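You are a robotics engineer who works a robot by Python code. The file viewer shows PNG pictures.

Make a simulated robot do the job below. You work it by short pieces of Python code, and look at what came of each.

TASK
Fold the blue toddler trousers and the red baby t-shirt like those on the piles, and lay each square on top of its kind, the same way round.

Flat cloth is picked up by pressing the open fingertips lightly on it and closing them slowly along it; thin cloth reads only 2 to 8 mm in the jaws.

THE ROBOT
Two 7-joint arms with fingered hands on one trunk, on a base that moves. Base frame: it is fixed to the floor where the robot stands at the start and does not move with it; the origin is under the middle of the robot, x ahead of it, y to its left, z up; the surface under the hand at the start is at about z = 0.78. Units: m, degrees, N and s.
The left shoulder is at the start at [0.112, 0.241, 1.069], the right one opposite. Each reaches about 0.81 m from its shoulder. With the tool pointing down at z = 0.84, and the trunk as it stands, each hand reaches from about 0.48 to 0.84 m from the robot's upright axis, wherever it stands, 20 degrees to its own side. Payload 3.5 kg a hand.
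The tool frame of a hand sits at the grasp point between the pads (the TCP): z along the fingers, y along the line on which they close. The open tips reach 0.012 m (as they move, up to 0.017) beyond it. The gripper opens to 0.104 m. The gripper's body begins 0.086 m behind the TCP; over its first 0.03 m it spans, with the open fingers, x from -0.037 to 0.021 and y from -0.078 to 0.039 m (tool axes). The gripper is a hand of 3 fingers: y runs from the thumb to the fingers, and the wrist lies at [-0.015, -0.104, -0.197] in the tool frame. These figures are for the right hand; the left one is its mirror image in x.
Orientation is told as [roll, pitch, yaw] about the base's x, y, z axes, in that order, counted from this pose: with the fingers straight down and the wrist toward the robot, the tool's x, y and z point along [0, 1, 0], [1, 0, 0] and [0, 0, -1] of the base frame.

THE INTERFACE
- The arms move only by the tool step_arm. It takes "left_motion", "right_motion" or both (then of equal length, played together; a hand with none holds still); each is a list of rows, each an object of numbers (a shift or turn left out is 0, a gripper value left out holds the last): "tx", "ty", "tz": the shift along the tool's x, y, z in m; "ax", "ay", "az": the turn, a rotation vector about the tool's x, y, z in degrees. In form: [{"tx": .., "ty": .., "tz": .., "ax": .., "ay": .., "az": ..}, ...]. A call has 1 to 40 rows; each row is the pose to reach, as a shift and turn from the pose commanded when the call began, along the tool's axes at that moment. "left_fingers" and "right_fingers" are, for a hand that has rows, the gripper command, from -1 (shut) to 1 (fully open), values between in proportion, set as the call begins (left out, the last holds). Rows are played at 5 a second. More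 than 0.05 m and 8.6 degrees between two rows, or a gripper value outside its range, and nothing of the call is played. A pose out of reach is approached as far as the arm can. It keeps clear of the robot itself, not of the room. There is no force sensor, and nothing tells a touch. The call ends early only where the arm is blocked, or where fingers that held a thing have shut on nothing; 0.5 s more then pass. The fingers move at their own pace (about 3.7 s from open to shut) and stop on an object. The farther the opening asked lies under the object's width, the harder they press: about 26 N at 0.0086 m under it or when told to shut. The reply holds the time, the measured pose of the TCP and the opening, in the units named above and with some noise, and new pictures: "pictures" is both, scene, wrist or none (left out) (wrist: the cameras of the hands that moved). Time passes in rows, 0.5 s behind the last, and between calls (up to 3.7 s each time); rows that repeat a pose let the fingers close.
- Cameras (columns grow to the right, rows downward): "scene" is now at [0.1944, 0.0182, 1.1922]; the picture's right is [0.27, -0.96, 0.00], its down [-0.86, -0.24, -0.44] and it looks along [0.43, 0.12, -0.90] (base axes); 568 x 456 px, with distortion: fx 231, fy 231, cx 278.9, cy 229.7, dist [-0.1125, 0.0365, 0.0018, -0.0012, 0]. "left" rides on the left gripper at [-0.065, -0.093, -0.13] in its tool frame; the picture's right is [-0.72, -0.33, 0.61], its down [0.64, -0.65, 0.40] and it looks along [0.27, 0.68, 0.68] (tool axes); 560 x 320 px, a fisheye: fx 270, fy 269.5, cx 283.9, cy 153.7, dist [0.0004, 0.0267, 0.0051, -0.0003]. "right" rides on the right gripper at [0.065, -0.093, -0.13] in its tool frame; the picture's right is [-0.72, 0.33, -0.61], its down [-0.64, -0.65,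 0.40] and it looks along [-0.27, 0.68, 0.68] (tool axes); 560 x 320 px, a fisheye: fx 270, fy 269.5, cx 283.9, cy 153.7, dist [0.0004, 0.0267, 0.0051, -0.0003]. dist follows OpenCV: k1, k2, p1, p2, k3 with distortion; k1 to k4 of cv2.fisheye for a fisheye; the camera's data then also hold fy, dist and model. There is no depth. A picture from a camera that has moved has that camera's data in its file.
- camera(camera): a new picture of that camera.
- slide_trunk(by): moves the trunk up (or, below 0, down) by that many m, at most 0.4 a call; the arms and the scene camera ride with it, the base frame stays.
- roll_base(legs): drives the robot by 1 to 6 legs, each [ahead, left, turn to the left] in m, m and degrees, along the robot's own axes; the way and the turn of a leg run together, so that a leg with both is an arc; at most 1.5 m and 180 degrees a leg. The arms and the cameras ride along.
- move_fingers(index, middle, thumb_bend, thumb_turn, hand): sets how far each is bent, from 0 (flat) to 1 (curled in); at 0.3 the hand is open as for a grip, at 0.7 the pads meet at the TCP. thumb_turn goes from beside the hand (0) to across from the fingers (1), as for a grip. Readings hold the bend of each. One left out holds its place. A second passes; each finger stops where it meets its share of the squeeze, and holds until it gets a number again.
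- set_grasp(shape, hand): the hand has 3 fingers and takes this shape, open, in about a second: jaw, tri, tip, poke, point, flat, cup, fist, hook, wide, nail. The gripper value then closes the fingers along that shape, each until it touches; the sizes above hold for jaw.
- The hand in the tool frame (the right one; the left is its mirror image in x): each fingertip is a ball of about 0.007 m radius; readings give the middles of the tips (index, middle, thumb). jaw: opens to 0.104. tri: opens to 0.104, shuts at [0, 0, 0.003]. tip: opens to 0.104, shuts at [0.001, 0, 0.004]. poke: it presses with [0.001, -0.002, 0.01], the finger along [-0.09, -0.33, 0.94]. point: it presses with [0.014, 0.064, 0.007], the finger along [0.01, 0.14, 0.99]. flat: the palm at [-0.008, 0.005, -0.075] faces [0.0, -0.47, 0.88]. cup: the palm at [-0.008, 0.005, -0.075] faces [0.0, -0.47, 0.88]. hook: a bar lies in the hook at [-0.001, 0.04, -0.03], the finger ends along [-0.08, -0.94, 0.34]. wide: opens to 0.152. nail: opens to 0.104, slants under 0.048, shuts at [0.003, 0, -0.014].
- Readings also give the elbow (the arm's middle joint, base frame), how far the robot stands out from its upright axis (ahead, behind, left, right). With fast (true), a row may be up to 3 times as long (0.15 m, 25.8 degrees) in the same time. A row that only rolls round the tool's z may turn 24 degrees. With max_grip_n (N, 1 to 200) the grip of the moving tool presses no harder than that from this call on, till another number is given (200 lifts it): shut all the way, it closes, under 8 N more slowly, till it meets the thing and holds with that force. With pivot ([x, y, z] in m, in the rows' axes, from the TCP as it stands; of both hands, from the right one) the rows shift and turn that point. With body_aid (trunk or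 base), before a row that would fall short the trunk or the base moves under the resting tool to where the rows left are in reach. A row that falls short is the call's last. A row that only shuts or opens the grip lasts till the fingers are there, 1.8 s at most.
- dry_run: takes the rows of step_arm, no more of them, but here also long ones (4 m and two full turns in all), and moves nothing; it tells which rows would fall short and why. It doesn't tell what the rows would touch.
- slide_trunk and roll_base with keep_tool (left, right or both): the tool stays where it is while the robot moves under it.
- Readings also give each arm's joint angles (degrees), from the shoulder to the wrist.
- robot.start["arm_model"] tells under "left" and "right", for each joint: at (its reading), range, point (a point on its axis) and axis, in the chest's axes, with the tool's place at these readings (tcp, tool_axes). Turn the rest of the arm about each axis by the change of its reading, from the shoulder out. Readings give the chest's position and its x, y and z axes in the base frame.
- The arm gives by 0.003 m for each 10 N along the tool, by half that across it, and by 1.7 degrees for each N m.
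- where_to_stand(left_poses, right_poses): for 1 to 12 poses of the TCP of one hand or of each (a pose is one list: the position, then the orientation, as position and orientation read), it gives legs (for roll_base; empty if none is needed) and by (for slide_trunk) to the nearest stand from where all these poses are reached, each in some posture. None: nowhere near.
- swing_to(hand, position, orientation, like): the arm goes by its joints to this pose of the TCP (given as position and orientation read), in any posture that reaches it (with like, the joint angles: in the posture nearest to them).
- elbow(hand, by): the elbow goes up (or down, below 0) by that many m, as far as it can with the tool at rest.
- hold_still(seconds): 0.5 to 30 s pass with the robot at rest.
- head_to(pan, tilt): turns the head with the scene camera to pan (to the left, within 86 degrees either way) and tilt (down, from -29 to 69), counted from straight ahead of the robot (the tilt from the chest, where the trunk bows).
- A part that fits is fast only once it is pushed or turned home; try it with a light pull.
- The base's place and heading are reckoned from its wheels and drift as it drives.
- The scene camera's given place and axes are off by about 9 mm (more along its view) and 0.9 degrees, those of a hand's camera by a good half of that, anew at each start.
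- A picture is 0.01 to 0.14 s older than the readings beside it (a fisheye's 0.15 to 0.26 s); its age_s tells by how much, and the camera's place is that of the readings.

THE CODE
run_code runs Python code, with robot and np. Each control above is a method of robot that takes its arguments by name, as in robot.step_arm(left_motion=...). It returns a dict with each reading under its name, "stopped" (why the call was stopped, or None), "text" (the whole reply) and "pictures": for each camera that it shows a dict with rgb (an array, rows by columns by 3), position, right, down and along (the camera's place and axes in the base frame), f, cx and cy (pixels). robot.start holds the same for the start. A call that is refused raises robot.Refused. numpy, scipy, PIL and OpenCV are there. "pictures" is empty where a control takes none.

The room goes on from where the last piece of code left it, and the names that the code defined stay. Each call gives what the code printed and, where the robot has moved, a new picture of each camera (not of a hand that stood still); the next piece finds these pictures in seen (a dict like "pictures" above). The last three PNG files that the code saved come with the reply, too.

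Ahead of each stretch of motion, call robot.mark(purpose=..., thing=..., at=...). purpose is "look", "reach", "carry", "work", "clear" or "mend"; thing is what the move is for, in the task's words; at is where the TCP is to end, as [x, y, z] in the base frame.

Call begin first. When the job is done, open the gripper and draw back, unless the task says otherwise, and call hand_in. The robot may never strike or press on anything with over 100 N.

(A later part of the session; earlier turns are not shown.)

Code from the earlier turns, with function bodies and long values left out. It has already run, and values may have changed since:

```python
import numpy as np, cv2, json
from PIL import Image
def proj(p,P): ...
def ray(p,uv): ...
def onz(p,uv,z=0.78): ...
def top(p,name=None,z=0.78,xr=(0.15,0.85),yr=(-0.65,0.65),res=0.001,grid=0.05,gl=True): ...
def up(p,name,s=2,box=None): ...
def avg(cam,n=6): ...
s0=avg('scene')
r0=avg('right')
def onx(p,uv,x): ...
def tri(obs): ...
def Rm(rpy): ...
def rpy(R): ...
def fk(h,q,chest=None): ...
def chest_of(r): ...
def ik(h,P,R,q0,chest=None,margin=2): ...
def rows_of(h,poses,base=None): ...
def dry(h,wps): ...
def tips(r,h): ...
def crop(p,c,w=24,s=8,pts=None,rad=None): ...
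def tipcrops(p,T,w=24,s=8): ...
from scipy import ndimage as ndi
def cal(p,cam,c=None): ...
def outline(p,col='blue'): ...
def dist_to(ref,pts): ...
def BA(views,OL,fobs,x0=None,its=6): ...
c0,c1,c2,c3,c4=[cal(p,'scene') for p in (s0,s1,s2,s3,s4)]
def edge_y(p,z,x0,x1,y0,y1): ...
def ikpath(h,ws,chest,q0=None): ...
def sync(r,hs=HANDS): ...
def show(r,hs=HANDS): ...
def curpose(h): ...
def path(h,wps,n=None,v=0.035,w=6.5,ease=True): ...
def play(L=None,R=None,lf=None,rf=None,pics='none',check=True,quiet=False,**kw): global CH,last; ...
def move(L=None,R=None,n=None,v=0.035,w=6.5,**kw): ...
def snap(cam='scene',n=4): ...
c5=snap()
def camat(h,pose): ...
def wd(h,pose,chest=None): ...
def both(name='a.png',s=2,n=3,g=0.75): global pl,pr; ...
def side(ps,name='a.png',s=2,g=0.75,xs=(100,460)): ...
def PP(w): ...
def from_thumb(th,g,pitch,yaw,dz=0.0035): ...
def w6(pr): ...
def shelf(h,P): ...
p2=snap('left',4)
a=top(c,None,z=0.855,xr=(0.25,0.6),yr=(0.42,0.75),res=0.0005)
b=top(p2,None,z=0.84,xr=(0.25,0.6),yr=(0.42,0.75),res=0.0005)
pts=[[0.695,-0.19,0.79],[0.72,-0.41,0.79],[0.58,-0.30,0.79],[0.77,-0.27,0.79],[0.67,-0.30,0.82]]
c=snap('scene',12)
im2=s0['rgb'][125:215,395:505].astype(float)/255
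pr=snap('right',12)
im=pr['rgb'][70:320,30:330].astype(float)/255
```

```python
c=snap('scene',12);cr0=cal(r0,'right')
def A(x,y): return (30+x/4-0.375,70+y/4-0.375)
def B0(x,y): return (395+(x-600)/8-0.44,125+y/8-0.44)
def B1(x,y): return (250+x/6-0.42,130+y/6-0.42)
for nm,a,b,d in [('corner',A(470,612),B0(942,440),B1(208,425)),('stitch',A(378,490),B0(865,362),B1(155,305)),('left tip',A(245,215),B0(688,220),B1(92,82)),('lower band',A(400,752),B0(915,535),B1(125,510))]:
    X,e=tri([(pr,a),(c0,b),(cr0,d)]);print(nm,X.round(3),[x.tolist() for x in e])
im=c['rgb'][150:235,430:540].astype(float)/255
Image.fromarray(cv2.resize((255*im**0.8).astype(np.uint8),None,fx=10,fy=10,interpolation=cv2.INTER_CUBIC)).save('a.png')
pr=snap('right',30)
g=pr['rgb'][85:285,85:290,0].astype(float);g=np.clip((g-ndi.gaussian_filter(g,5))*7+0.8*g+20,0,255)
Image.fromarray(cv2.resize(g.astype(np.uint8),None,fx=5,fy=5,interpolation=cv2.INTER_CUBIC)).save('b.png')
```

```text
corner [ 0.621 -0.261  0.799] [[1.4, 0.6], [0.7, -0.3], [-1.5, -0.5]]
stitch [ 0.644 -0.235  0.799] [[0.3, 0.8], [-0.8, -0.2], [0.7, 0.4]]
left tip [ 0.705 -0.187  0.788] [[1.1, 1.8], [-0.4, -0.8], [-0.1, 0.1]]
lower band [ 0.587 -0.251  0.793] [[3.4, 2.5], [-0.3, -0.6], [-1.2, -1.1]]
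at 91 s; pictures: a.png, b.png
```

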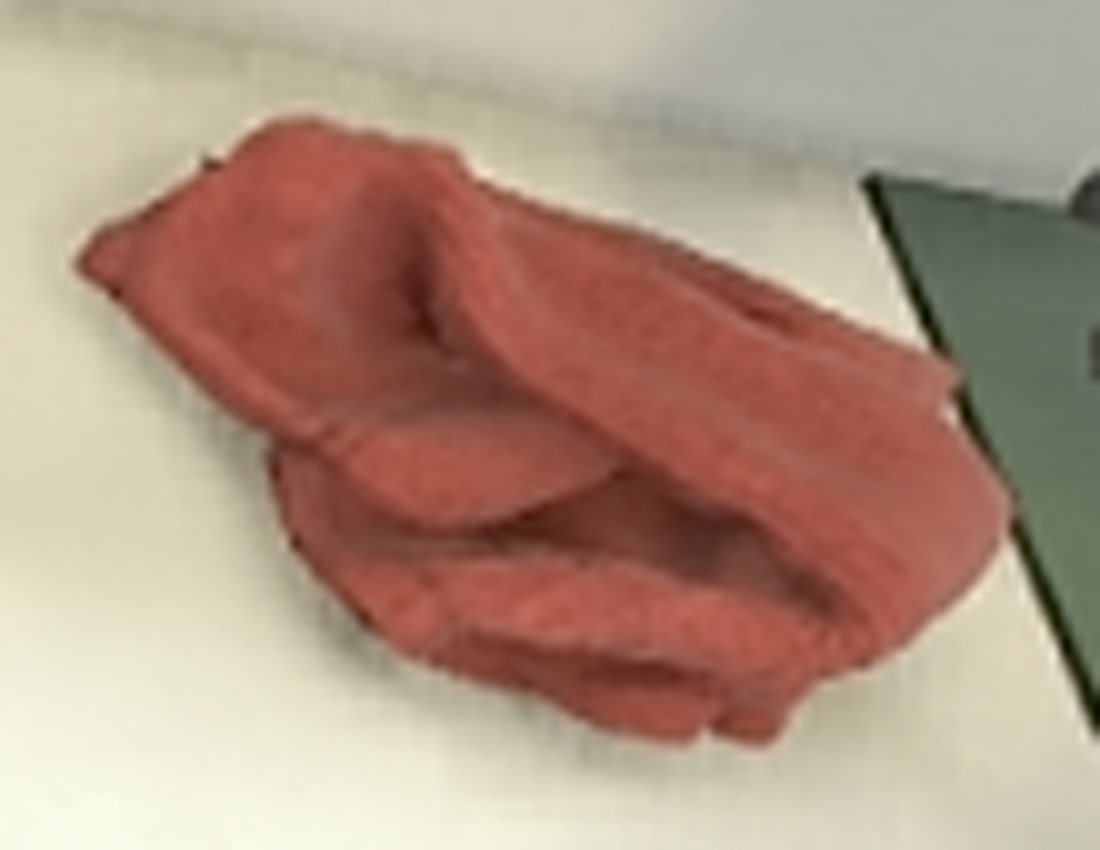

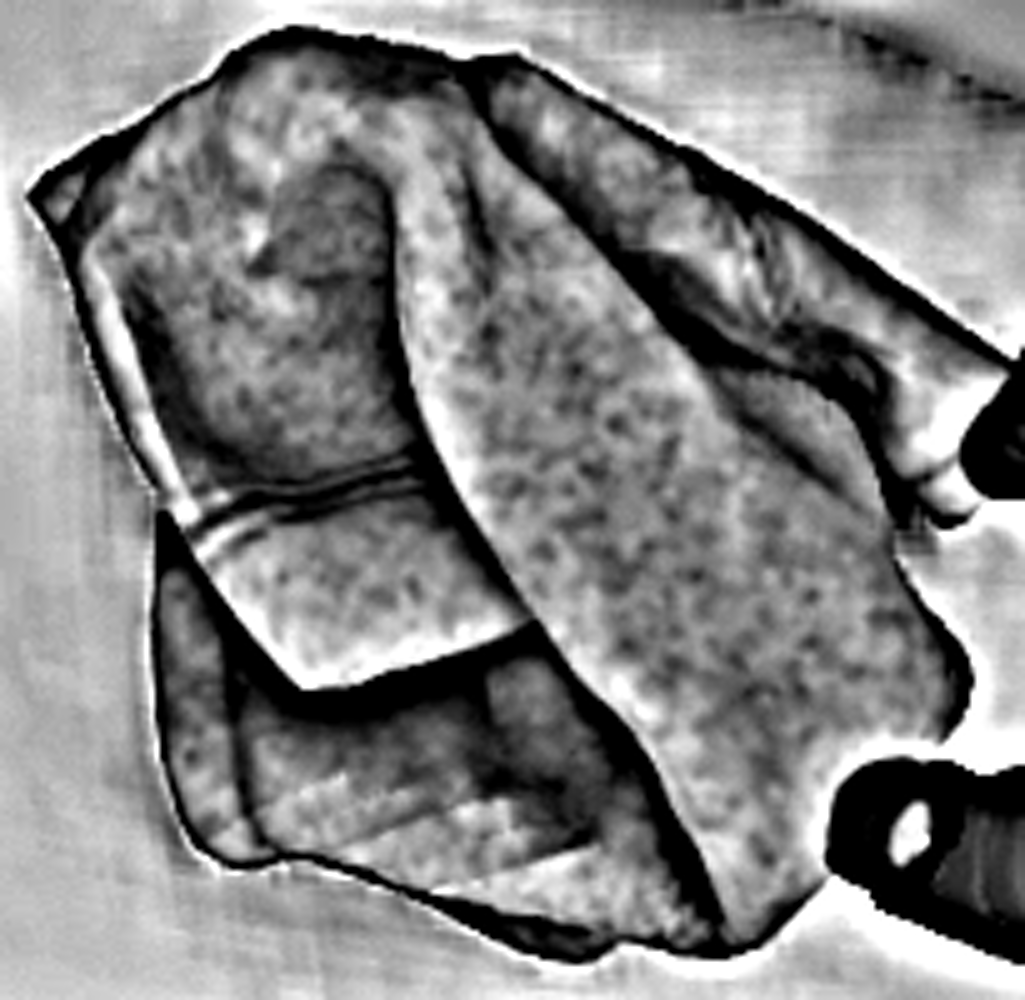

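```python
robot.mark(purpose='reach',thing='sleeve of the red baby t-shirt',at=[0.70,-0.397,0.794])
r=move(R=[[0.675,-0.385,0.875,0,0,-27],[0.700,-0.402,0.838,0,-3,-27]],rf=-0.05,n=7)
pr=snap('right',4)
side([pr],xs=(60,420),s=3)
a=top(pr,None,z=0.79,xr=(0.62,0.78),yr=(-0.46,-0.30),res=0.0003,grid=0.02)
c=snap('scene',8)
b=top(c5,None,z=0.79,xr=(0.62,0.78),yr=(-0.46,-0.30),res=0.0003,grid=0.02)
Image.fromarray(np.hstack([a,b])).save('b.png')
```

```text
t 93.6 stopped None
  right [0.6996, -0.4015, 0.8393] [-0.4, -3.0, -27.2] w 0.0482 bend [0.51, 0.51, 0.52, 1.0] err [-0.4  0.5  1.3]
     tips [[0.731, -0.4106, 0.8369], [0.7229, -0.4256, 0.8376], [0.6715, -0.3873, 0.8345]] q [96.8, 57.7, -93.2, 59.2, 66.4, -47.4, 40.1]
at 94 s; pictures: scene, right, a.png, b.png
```

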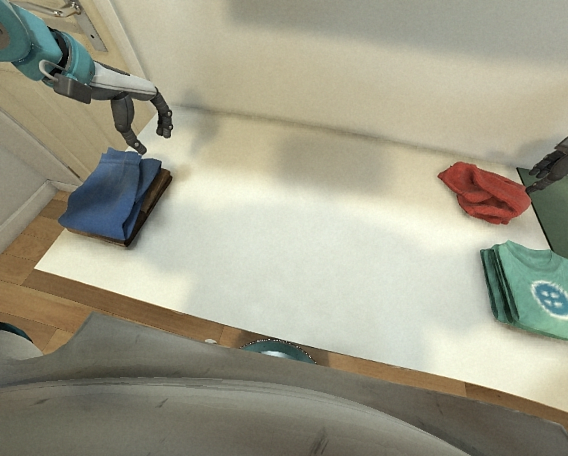

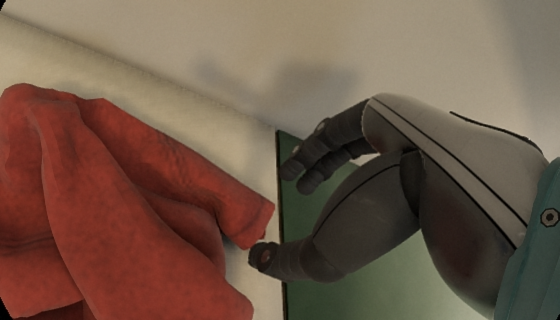

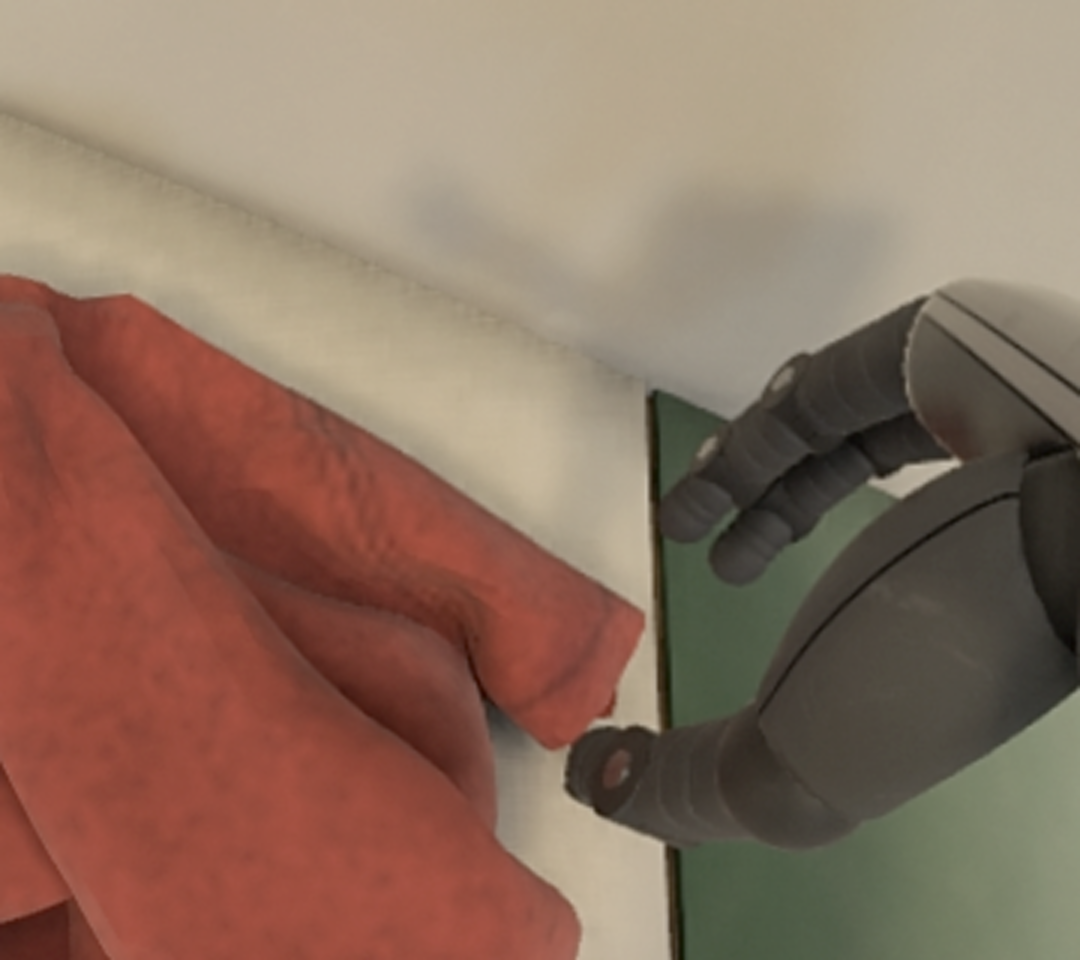

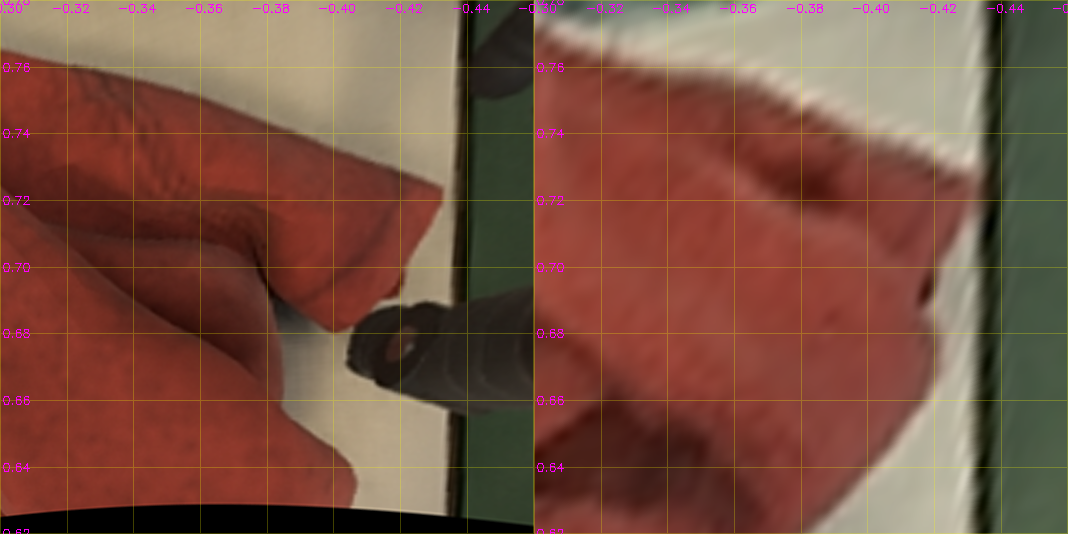

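```python
r=move(R=[[0.705,-0.398,0.7945,0,-2,-27]],n=5)
p1=snap('right',2)
r=play(R=path('right',[[0.708,-0.398,0.7925,0,-2,-27]],n=9,ease=False),rf=-1)
p2=snap('right',1);side([p1,p2],xs=(60,420))
```

```text
t 94.9 stopped None
  right [0.7042, -0.3973, 0.7958] [-0.3, -2.3, -27.2] w 0.0482 bend [0.51, 0.51, 0.52, 1.0] err [-0.8  0.7  1.3]
     tips [[0.7356, -0.4064, 0.7931], [0.7275, -0.4214, 0.7937], [0.676, -0.3831, 0.7914]] q [91.5, 54.0, -92.7, 53.5, 66.8, -42.8, 39.9]
t 98.9 stopped None
  right [0.7073, -0.3972, 0.7954] [-0.2, -2.4, -27.2] w 0.0 bend [0.69, 0.71, 0.7, 1.0] err [-0.7  0.8  2.9]
     tips [[0.7131, -0.3935, 0.7915], [0.7054, -0.4086, 0.7915], [0.6972, -0.3919, 0.7909]] q [91.3, 53.0, -92.4, 51.7, 67.6, -42.5, 38.7]
at 99 s; pictures: scene, right, a.png
```

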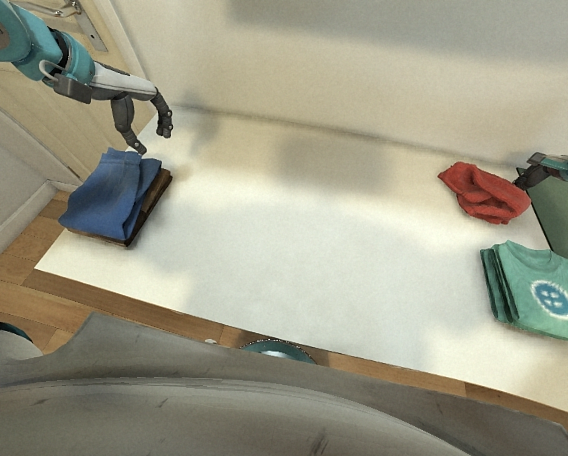

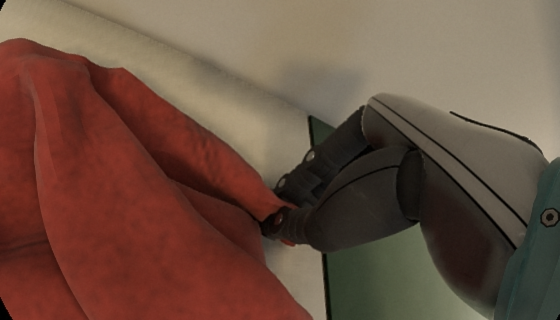

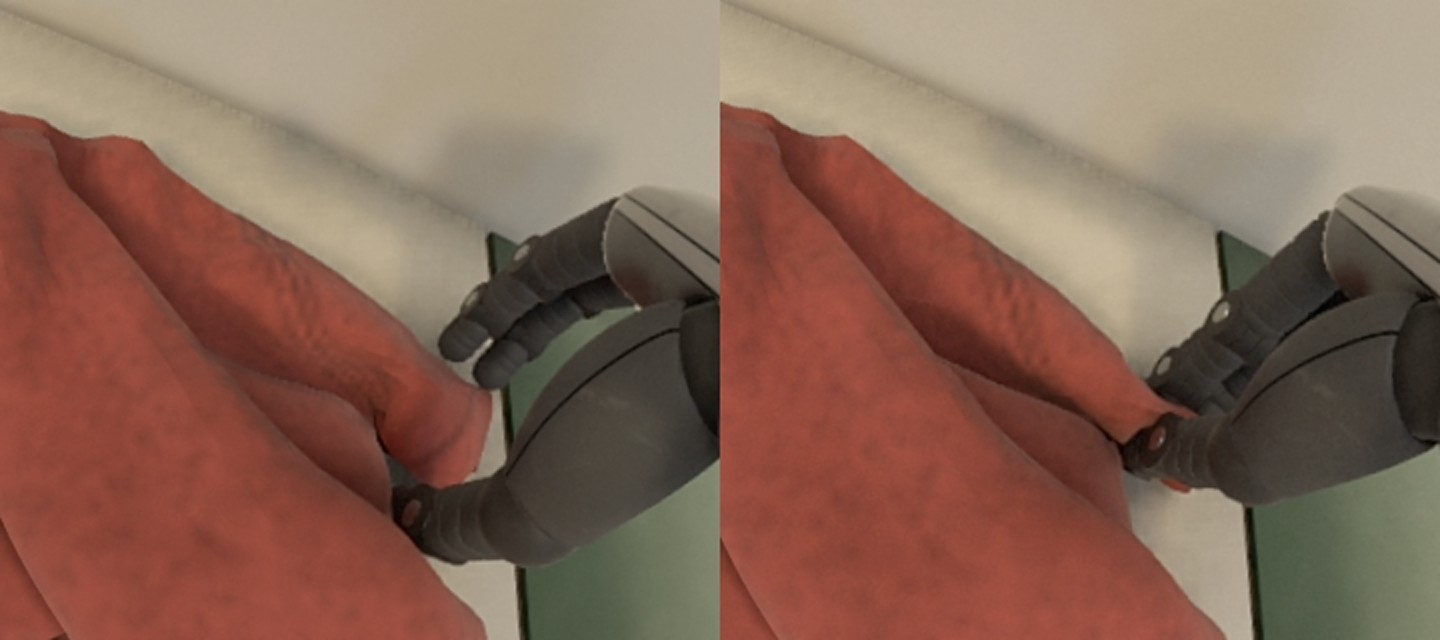

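```python
def shelf(h,P):
    s=1 if h=='left' else -1;m=9
    for p,R in P:
        for off,rad in(([0.015*s,-0.104,-0.197],0.068),([-0.065*s,-0.093,-0.13],0.035),([0,0.0,-0.10],0.045),([0,-0.05,-0.15],0.055),([0,0.02,-0.04],0.035)):
            w=p+R@np.array(off);xf=0.485+0.03*w[1]
            d=np.linalg.norm([max(xf-w[0],0),max(w[1]-0.36,0),max(1.258-w[2],0)])-rad
            m=min(m,d,0.795+0.03*w[1]-w[0]-rad)
    return round(m,3)
robot.mark(purpose='carry',thing='red baby t-shirt',at=[0.58,0.16,1.16])
Rw=[[0.70,-0.385,0.86,0,-10,-22],[0.68,-0.31,0.99,0,-38,-8],[0.65,-0.14,1.11,0,-62,10],[0.60,0.04,1.16,0,-70,25],[0.585,0.15,1.165,0,-70,32]]
P=path('right',Rw,n=28);print(shelf('right',P),min(wd('right',w6(p)) for p in P))
r=play(R=P)
c=snap('scene',3);up(c,'a.png',2)
pl=snap('left',3);pr=snap('right',3)
Image.fromarray(cv2.resize((255*(np.vstack([pl['rgb'],pr['rgb']])/255.)**0.7).astype(np.uint8),None,fx=2,fy=2,interpolation=cv2.INTER_CUBIC)).save('b.png')
```

```text
0.014 0.279
t 105.0 stopped None
  right [0.5865, 0.152, 1.164] [-0.5, -69.6, 32.5] w 0.0 bend [0.69, 0.71, 0.7, 1.0] err [ 1.5  2.  -1. ]
     tips [[0.5875, 0.1597, 1.1657], [0.5966, 0.1453, 1.1658], [0.5876, 0.1526, 1.1541]] q [101.7, 36.1, -79.9, 128.8, -9.8, -59.8, 90.3]
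at 108 s; pictures: scene, right, a.png, b.png
```

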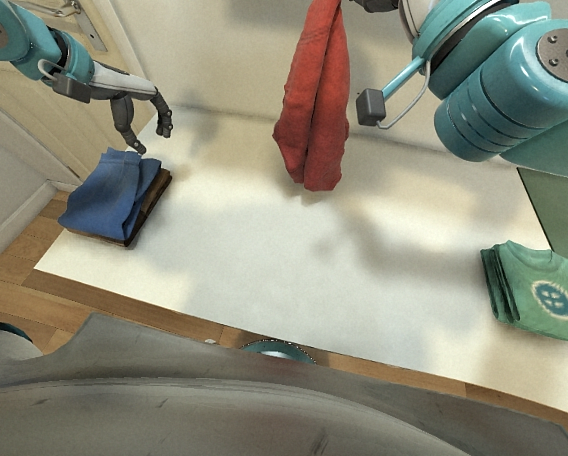

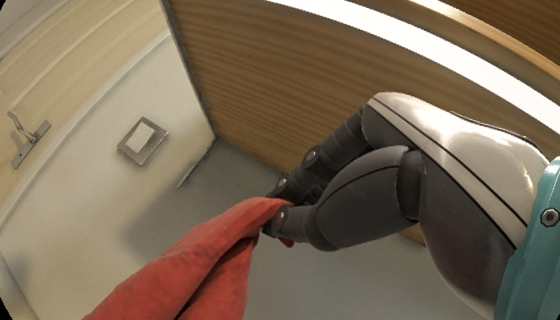

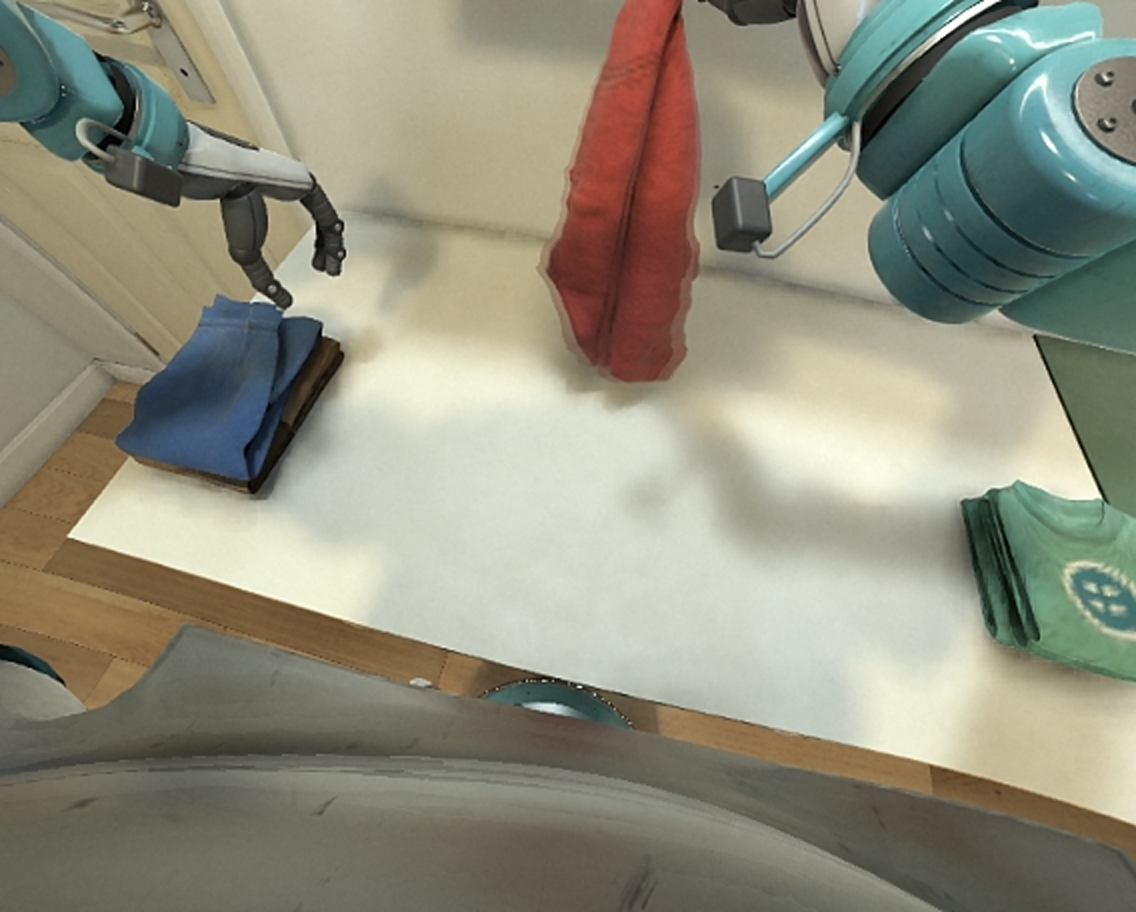

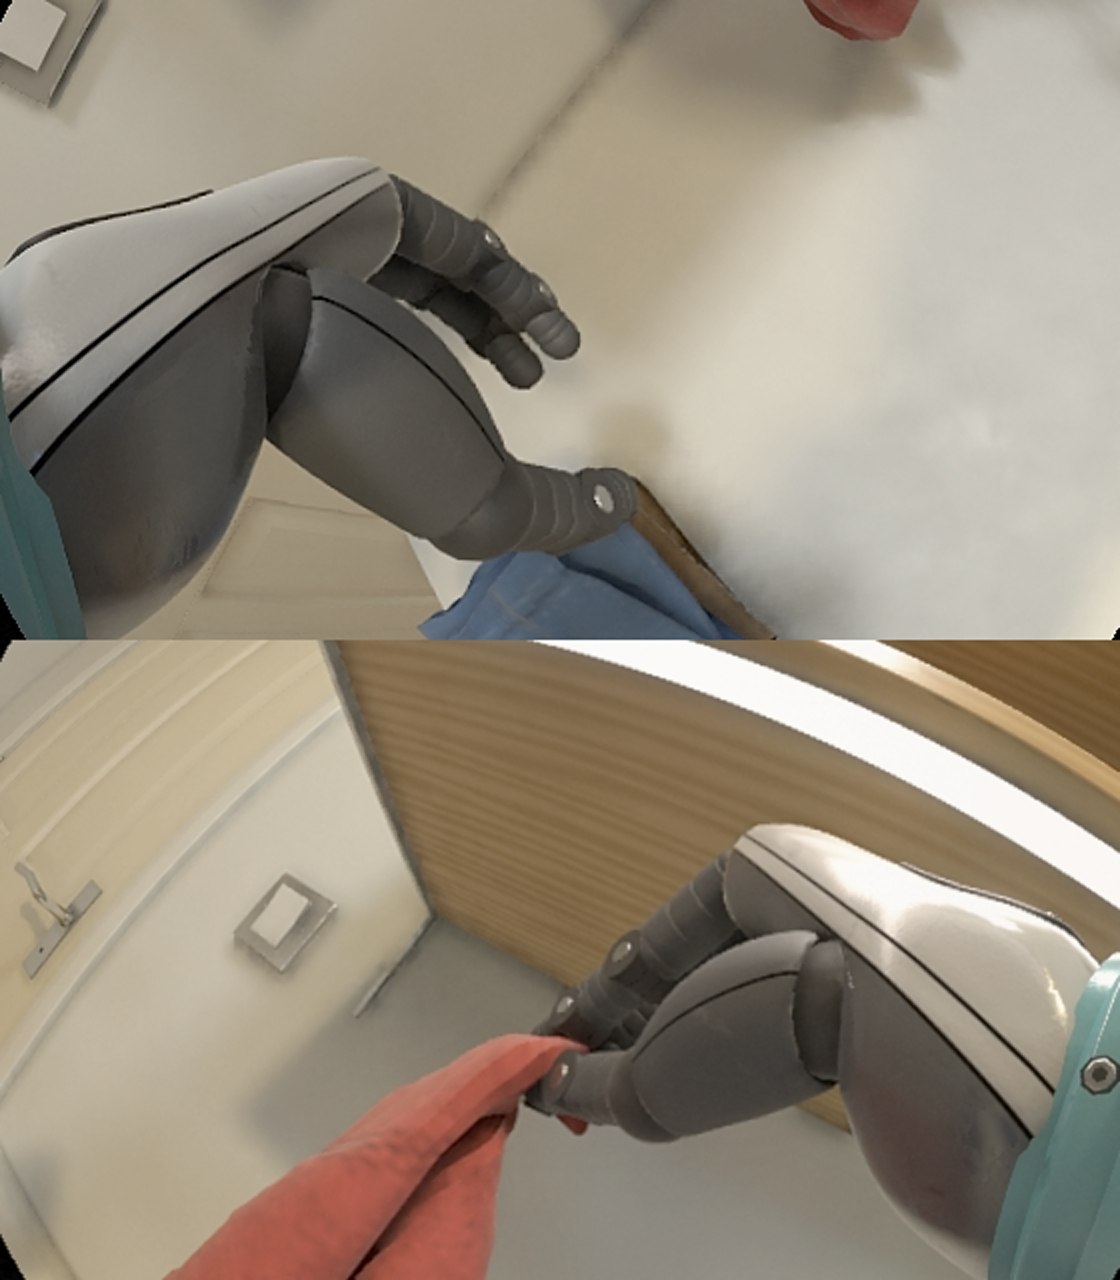

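```python
def enh(p,box,name,s=6,g=0.75,hp=0):
    im=p['rgb'][box[1]:box[3],box[0]:box[2]].astype(float)
    if hp: im=np.clip(im+hp*(im-ndi.gaussian_filter(im,(3,3,0))),0,255)
    im=cv2.resize((255*(im/255)**g).astype(np.uint8),None,fx=s,fy=s,interpolation=cv2.INTER_CUBIC)
    if name: Image.fromarray(im).save(name)
    return im
c=snap('scene',10);enh(c,(250,0,380,210),'a.png',6,hp=1.0)
pl=snap('left',6);enh(pl,(360,0,520,80),'b.png',6,hp=1)
```

```text
at 108 s; pictures: a.png, b.png
```

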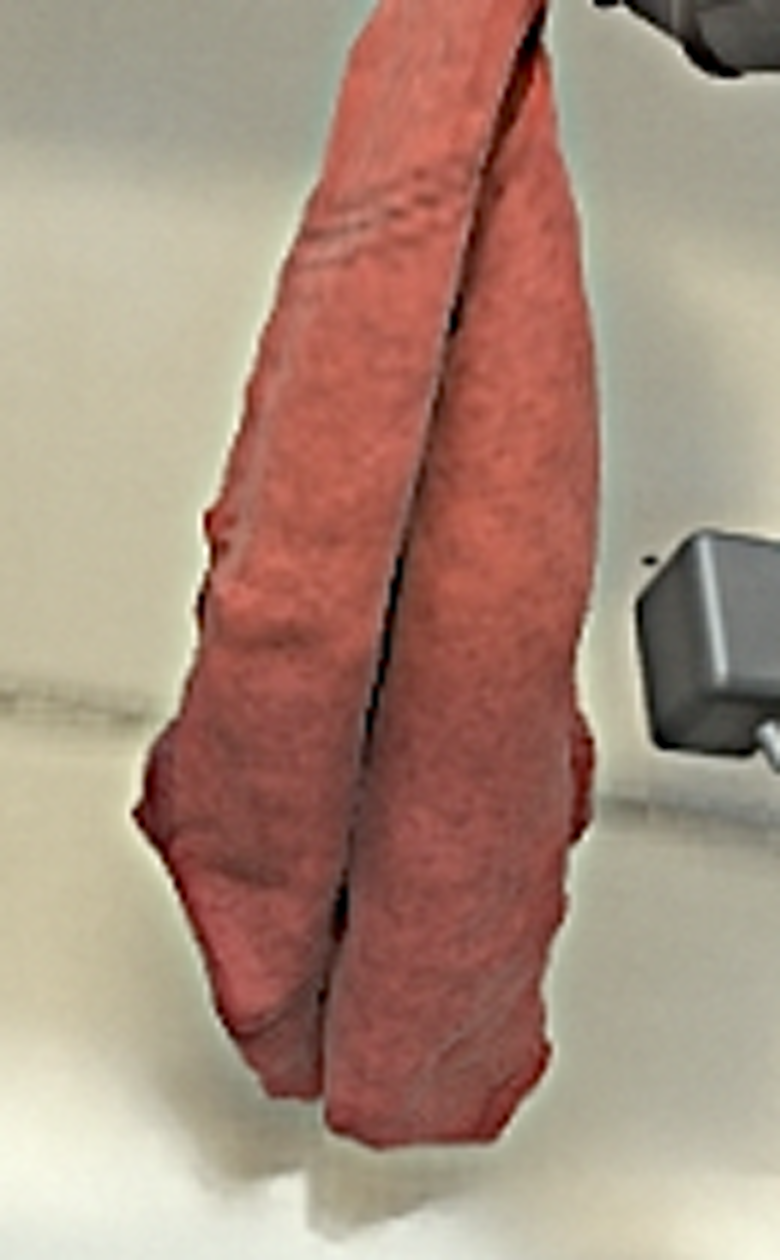

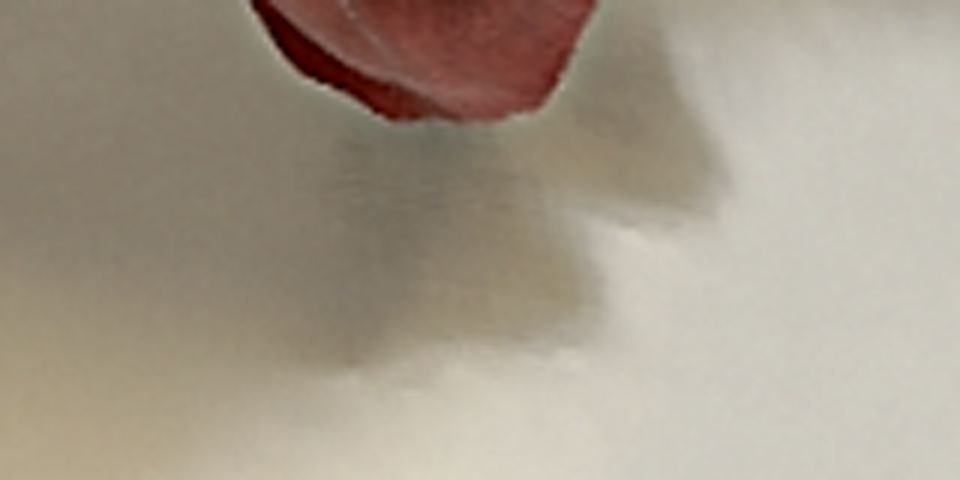

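```python
robot.mark(purpose='work',thing='spread the red baby t-shirt',at=[0.45,-0.17,0.86])
Rw=[[0.575,0.12,1.11,0,-62,40],[0.53,0.0,1.01,0,-42,48],[0.48,-0.11,0.92,0,-22,50],[0.452,-0.175,0.855,0,-10,50]]
P=path('right',Rw,n=20);print(shelf('right',P),min(wd('right',w6(p)) for p in P))
PL=path('left',[[0.50,0.33,0.96,0,5,-25]],n=20)
r=play(PL,P)
c=snap('scene',8);enh(c,(250,130,480,290),'a.png',6,hp=1.0)
pl=snap('left',4);pr=snap('right',4)
Image.fromarray(cv2.resize((255*(np.vstack([pl['rgb'],pr['rgb']])/255.)**0.7).astype(np.uint8),None,fx=2,fy=2,interpolation=cv2.INTER_CUBIC)).save('b.png')
```

```text
0.025 0.277
t 112.1 stopped None
  left [0.5005, 0.3297, 0.9601] [0.2, 5.1, -25.0] w 0.0429 bend [0.54, 0.54, 0.53, 1.0] err [ 0.5 -0.3  0.1]
     tips [[0.5235, 0.3122, 0.9537], [0.53, 0.3277, 0.9553], [0.4746, 0.3432, 0.9599]] q [118.3, 60.0, -92.0, 128.6, 80.0, -71.4, 46.9]
  right [0.4521, -0.1737, 0.8553] [0.0, -9.6, 49.8] w 0.0 bend [0.69, 0.71, 0.7, 1.0] err [0.1 1.3 0.3]
     tips [[0.45, -0.1668, 0.8519], [0.4623, -0.1777, 0.8516], [0.4463, -0.1806, 0.8498]] q [125.7, 97.4, -124.1, 126.3, 103.1, -39.5, -31.3]
at 112 s; pictures: scene, right, left, a.png, b.png
```

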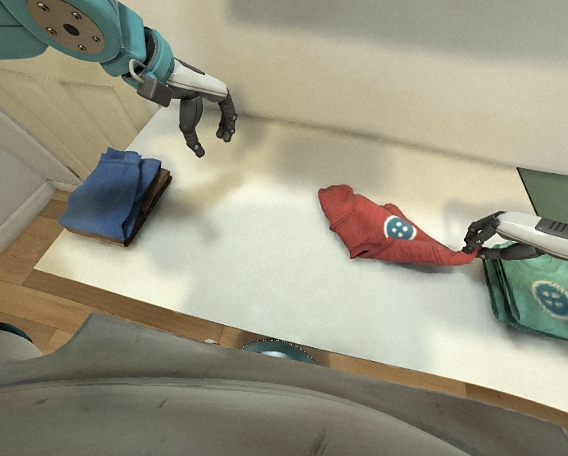

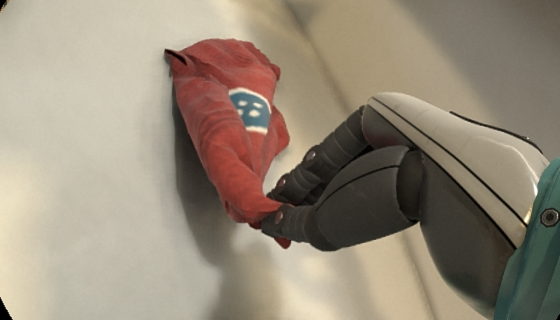

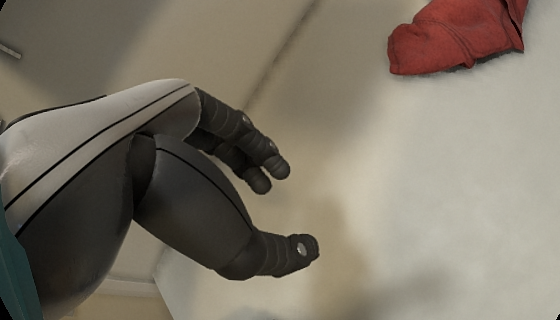

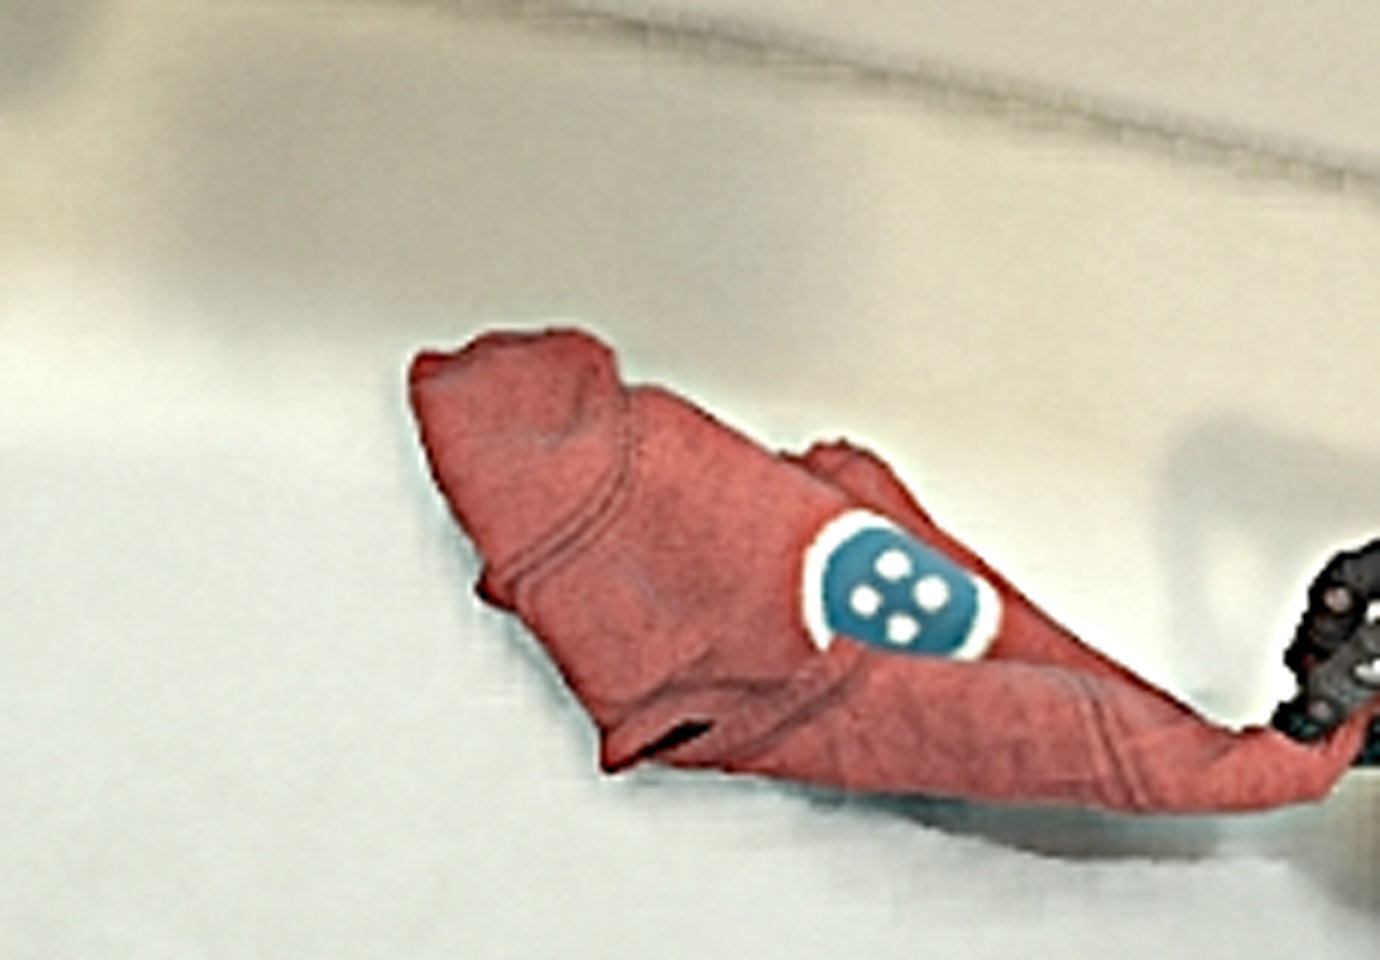

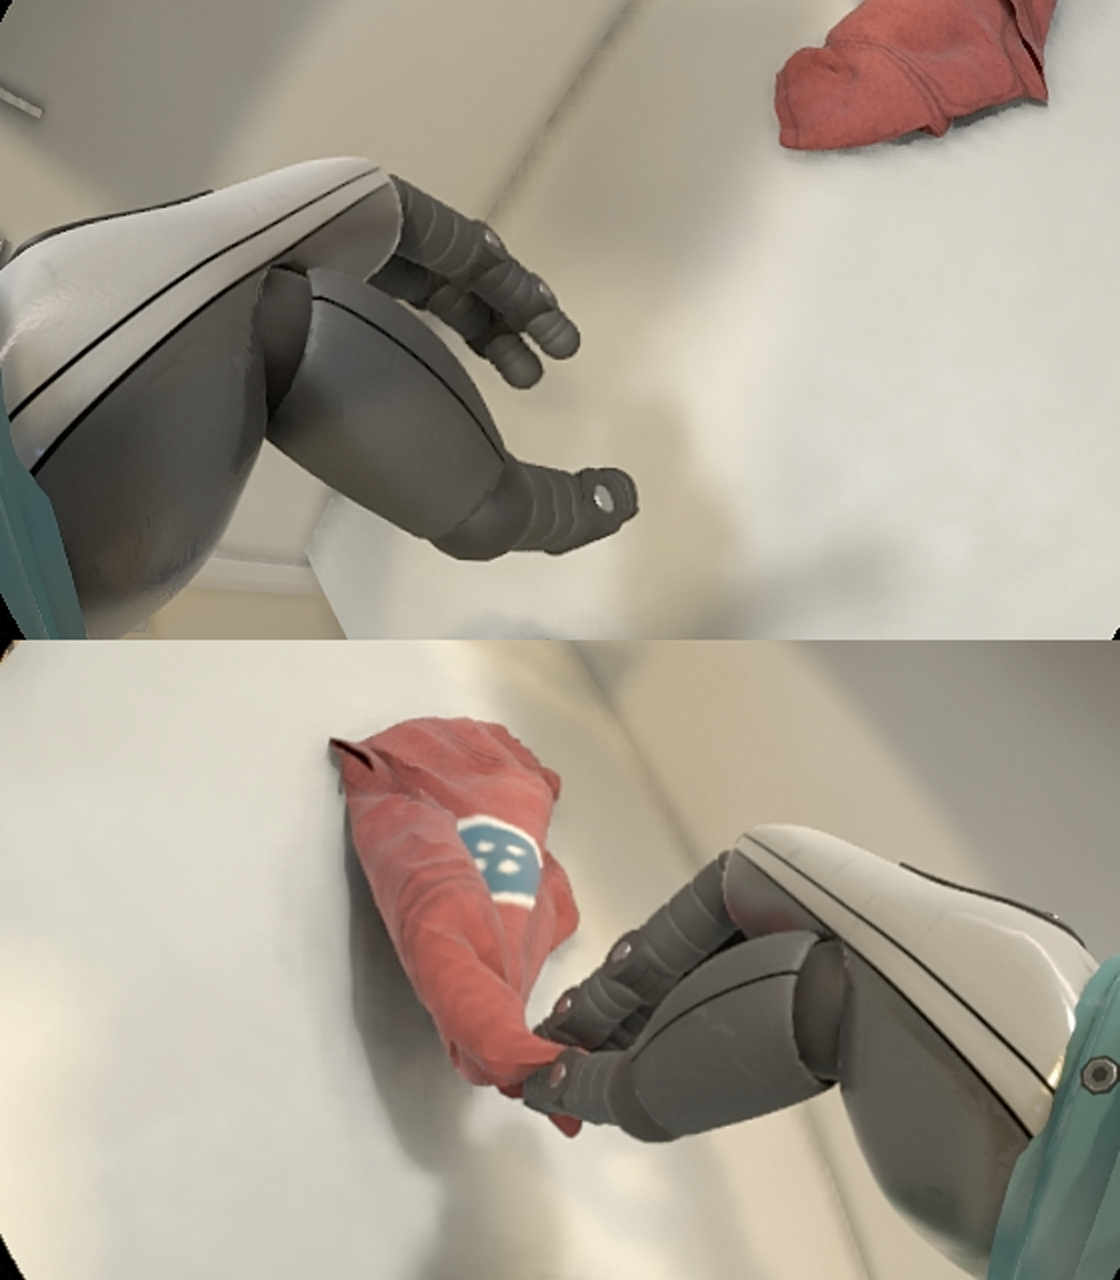

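```python
a=top(c,None,z=0.797,xr=(0.40,0.68),yr=(-0.2,0.2),res=0.0005,grid=0.02)
b=top(pl,None,z=0.797,xr=(0.40,0.68),yr=(-0.05,0.2),res=0.0005,grid=0.02)
Image.fromarray(np.hstack([a,b])).save('a.png')
print(tri([(c,(250+413/6-.4,130+358/6-.4)),(pl,(390,74))]))
print(tri([(c,(250+605/6-.4,130+770/6-.4)),(pl,(523,51)),(pr,(165,49))]))
```

```text
(array([0.58076357, 0.12882248, 0.78325298]), [array([-0.3,  0.5]), array([-0.7, -0.8])])
(array([0.41333247, 0.04291299, 0.78566573]), [array([-0.8,  0.7]), array([-0.3, -1.2]), array([0.6, 0.2])])
at 112 s; pictures: a.png
```

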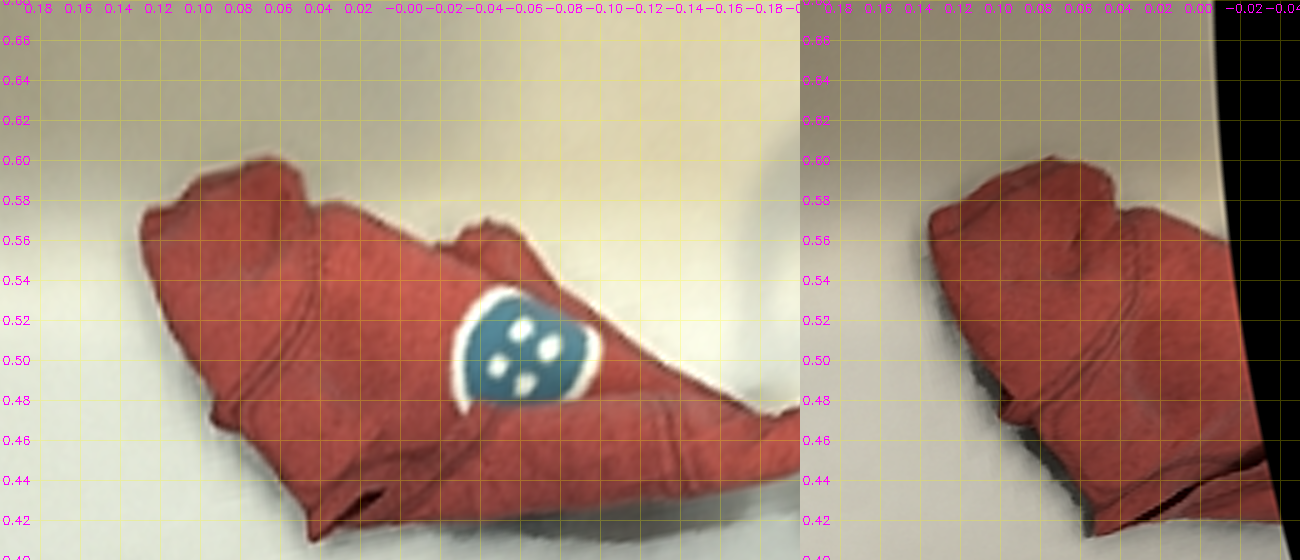

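```python
robot.mark(purpose='reach',thing='other sleeve of the red baby t-shirt',at=[0.560,0.117,0.794])
r=move(L=[[0.545,0.18,0.89,0,0,-60],[0.560,0.117,0.815,0,-3,-72]],lf=-0.22)
pl=snap('left',4);side([pl],xs=(160,520),s=3)
top(pl,'b.png',z=0.79,xr=(0.48,0.64),yr=(0.02,0.2),res=0.0003,grid=0.02)
```

```text
t 115.2 stopped None
  left [0.5599, 0.1171, 0.8143] [0.3, -2.9, -71.9] w 0.0407 bend [0.55, 0.55, 0.54, 1.0] err [-0.1  0.1 -0.7]
     tips [[0.5622, 0.09, 0.8112], [0.5782, 0.094, 0.8114], [0.5511, 0.1429, 0.8097]] q [95.2, 24.1, -95.7, 92.9, 83.8, -41.6, -3.0]
at 115 s; pictures: scene, left, a.png, b.png
```

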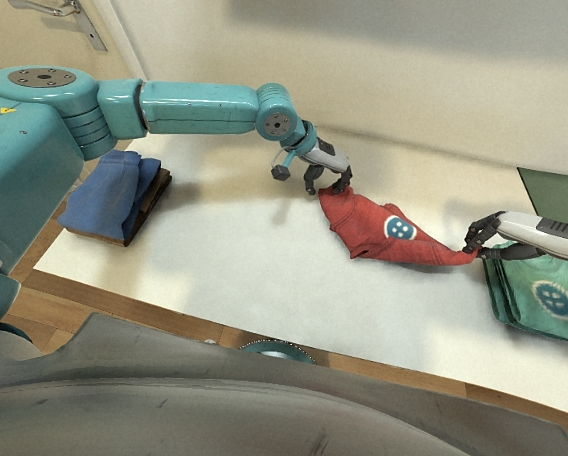

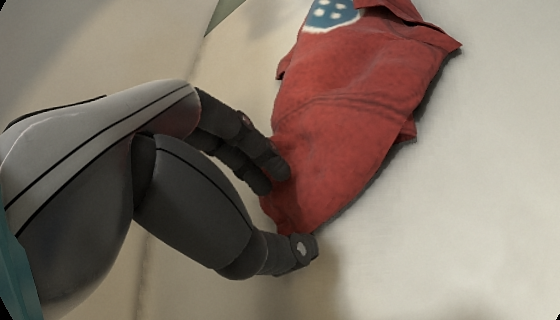

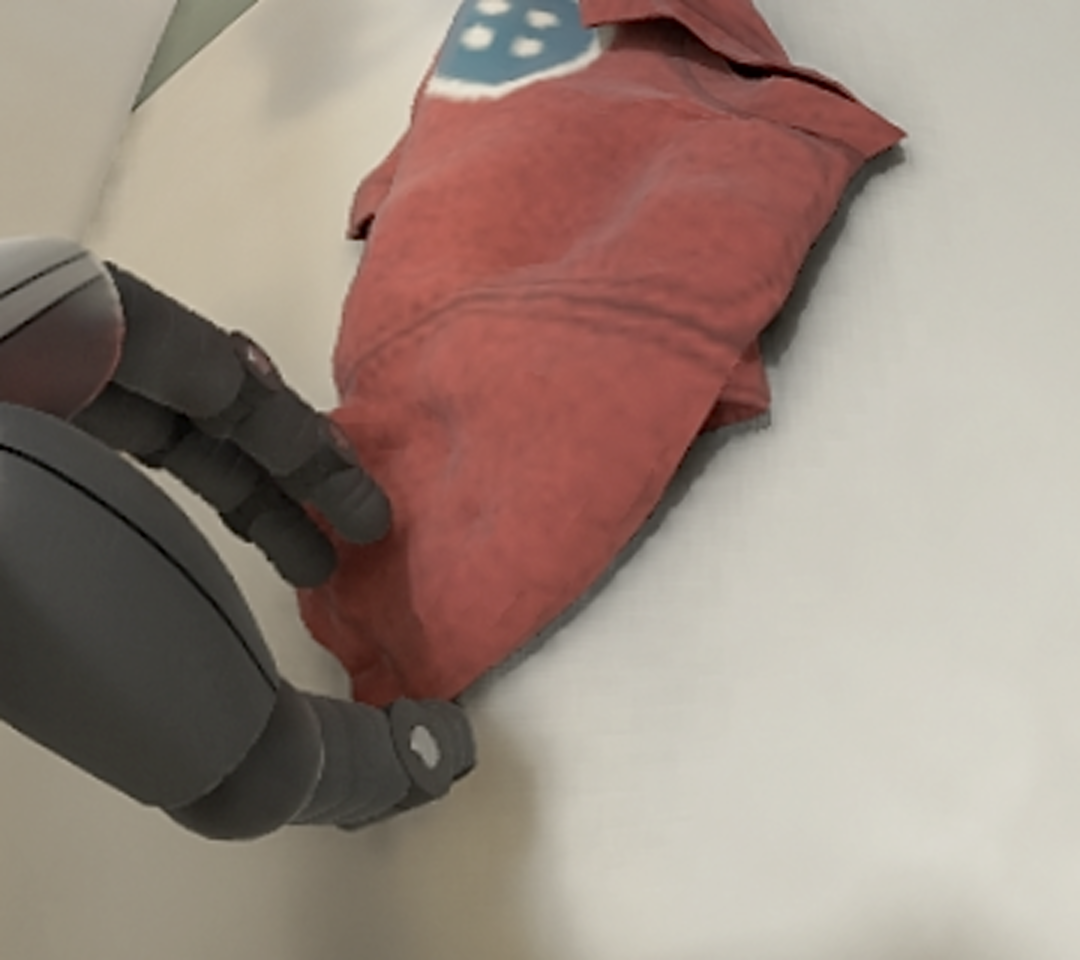

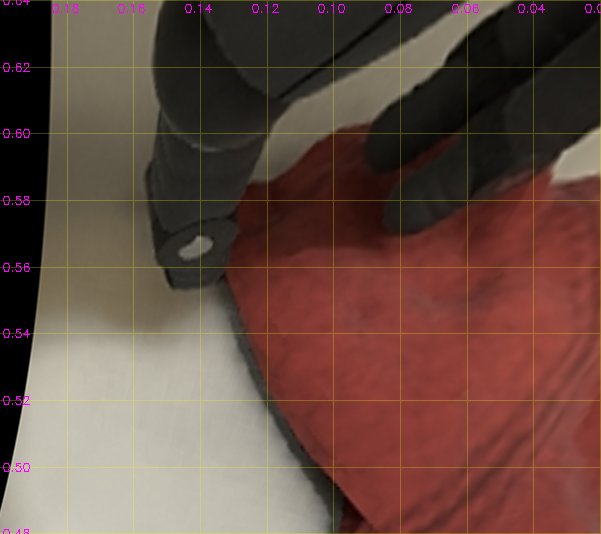

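```python
r=move(L=[[0.560,0.122,0.7935,0,-2,-72]],n=3)
r=play(L=path('left',[[0.562,0.115,0.7922,0,-2,-72]],n=8,ease=False),lf=-1)
p1=snap('left',1)
robot.mark(purpose='work',thing='spread the red baby t-shirt',at=[0.55,0.27,1.12])
Lw=[[0.558,0.13,0.86,0,-8,-66],[0.555,0.19,0.98,0,-30,-50],[0.555,0.265,1.115,0,-55,-30]]
Rw=[[0.47,-0.17,0.90,0,-15,48],[0.51,-0.13,1.0,0,-33,45],[0.555,-0.065,1.115,0,-55,40]]
PL=path('left',Lw,n=16);PR=path('right',Rw,n=16);print(shelf('left',PL),shelf('right',PR),[round(float(np.linalg.norm(a[0]-b[0])),3) for a,b in zip(PL,PR)])
r=play(PL,PR)
c=snap('scene',1);side([p1],xs=(160,520),s=2)
```

```text
t 116.3 stopped None
  left [0.5607, 0.1218, 0.7937] [0.1, -2.2, -71.9] w 0.0409 bend [0.55, 0.55, 0.54, 1.0] err [ 0.7 -0.2  0.2]
     tips [[0.5629, 0.0947, 0.7903], [0.579, 0.0987, 0.7904], [0.5518, 0.1477, 0.7894]] q [93.1, 23.9, -96.4, 91.3, 83.1, -40.7, -4.5]
t 120.8 stopped None
  left [0.5623, 0.1152, 0.7939] [0.2, -2.1, -71.9] w 0.0 bend [0.7, 0.72, 0.7, 1.0] err [0.3 0.2 1.7]
     tips [[0.5562, 0.1097, 0.7906], [0.5713, 0.1182, 0.7912], [0.5584, 0.123, 0.7899]] q [93.0, 22.5, -96.2, 90.1, 83.0, -41.0, -4.3]
0.041 0.041 [0.315, 0.315, 0.314, 0.315, 0.315, 0.316, 0.318, 0.32, 0.322, 0.324, 0.326, 0.327, 0.328, 0.329, 0.329, 0.33]
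t 124.7 stopped None
  left [0.5549, 0.2649, 1.1146] [0.4, -55.2, -30.4] w 0.0 bend [0.7, 0.72, 0.7, 1.0] err [-0.1 -0.1 -0.4]
     tips [[0.5552, 0.2563, 1.1137], [0.5615, 0.272, 1.113], [0.5532, 0.2659, 1.1047]] q [86.8, 64.6, -59.7, 142.3, 18.8, -48.0, 71.6]
  right [0.5551, -0.0625, 1.1146] [-0.5, -54.6, 40.2] w 0.0 bend [0.7, 0.71, 0.7, 1.0] err [ 0.1  2.5 -0.4]
     tips [[0.5552, -0.0546, 1.1149], [0.5639, -0.0668, 1.1136], [0.5532, -0.0641, 1.1044]] q [122.0, 85.0, -98.6, 131.5, 42.7, -8.5, 54.5]
at 126 s; pictures: scene, right, left, a.png
```

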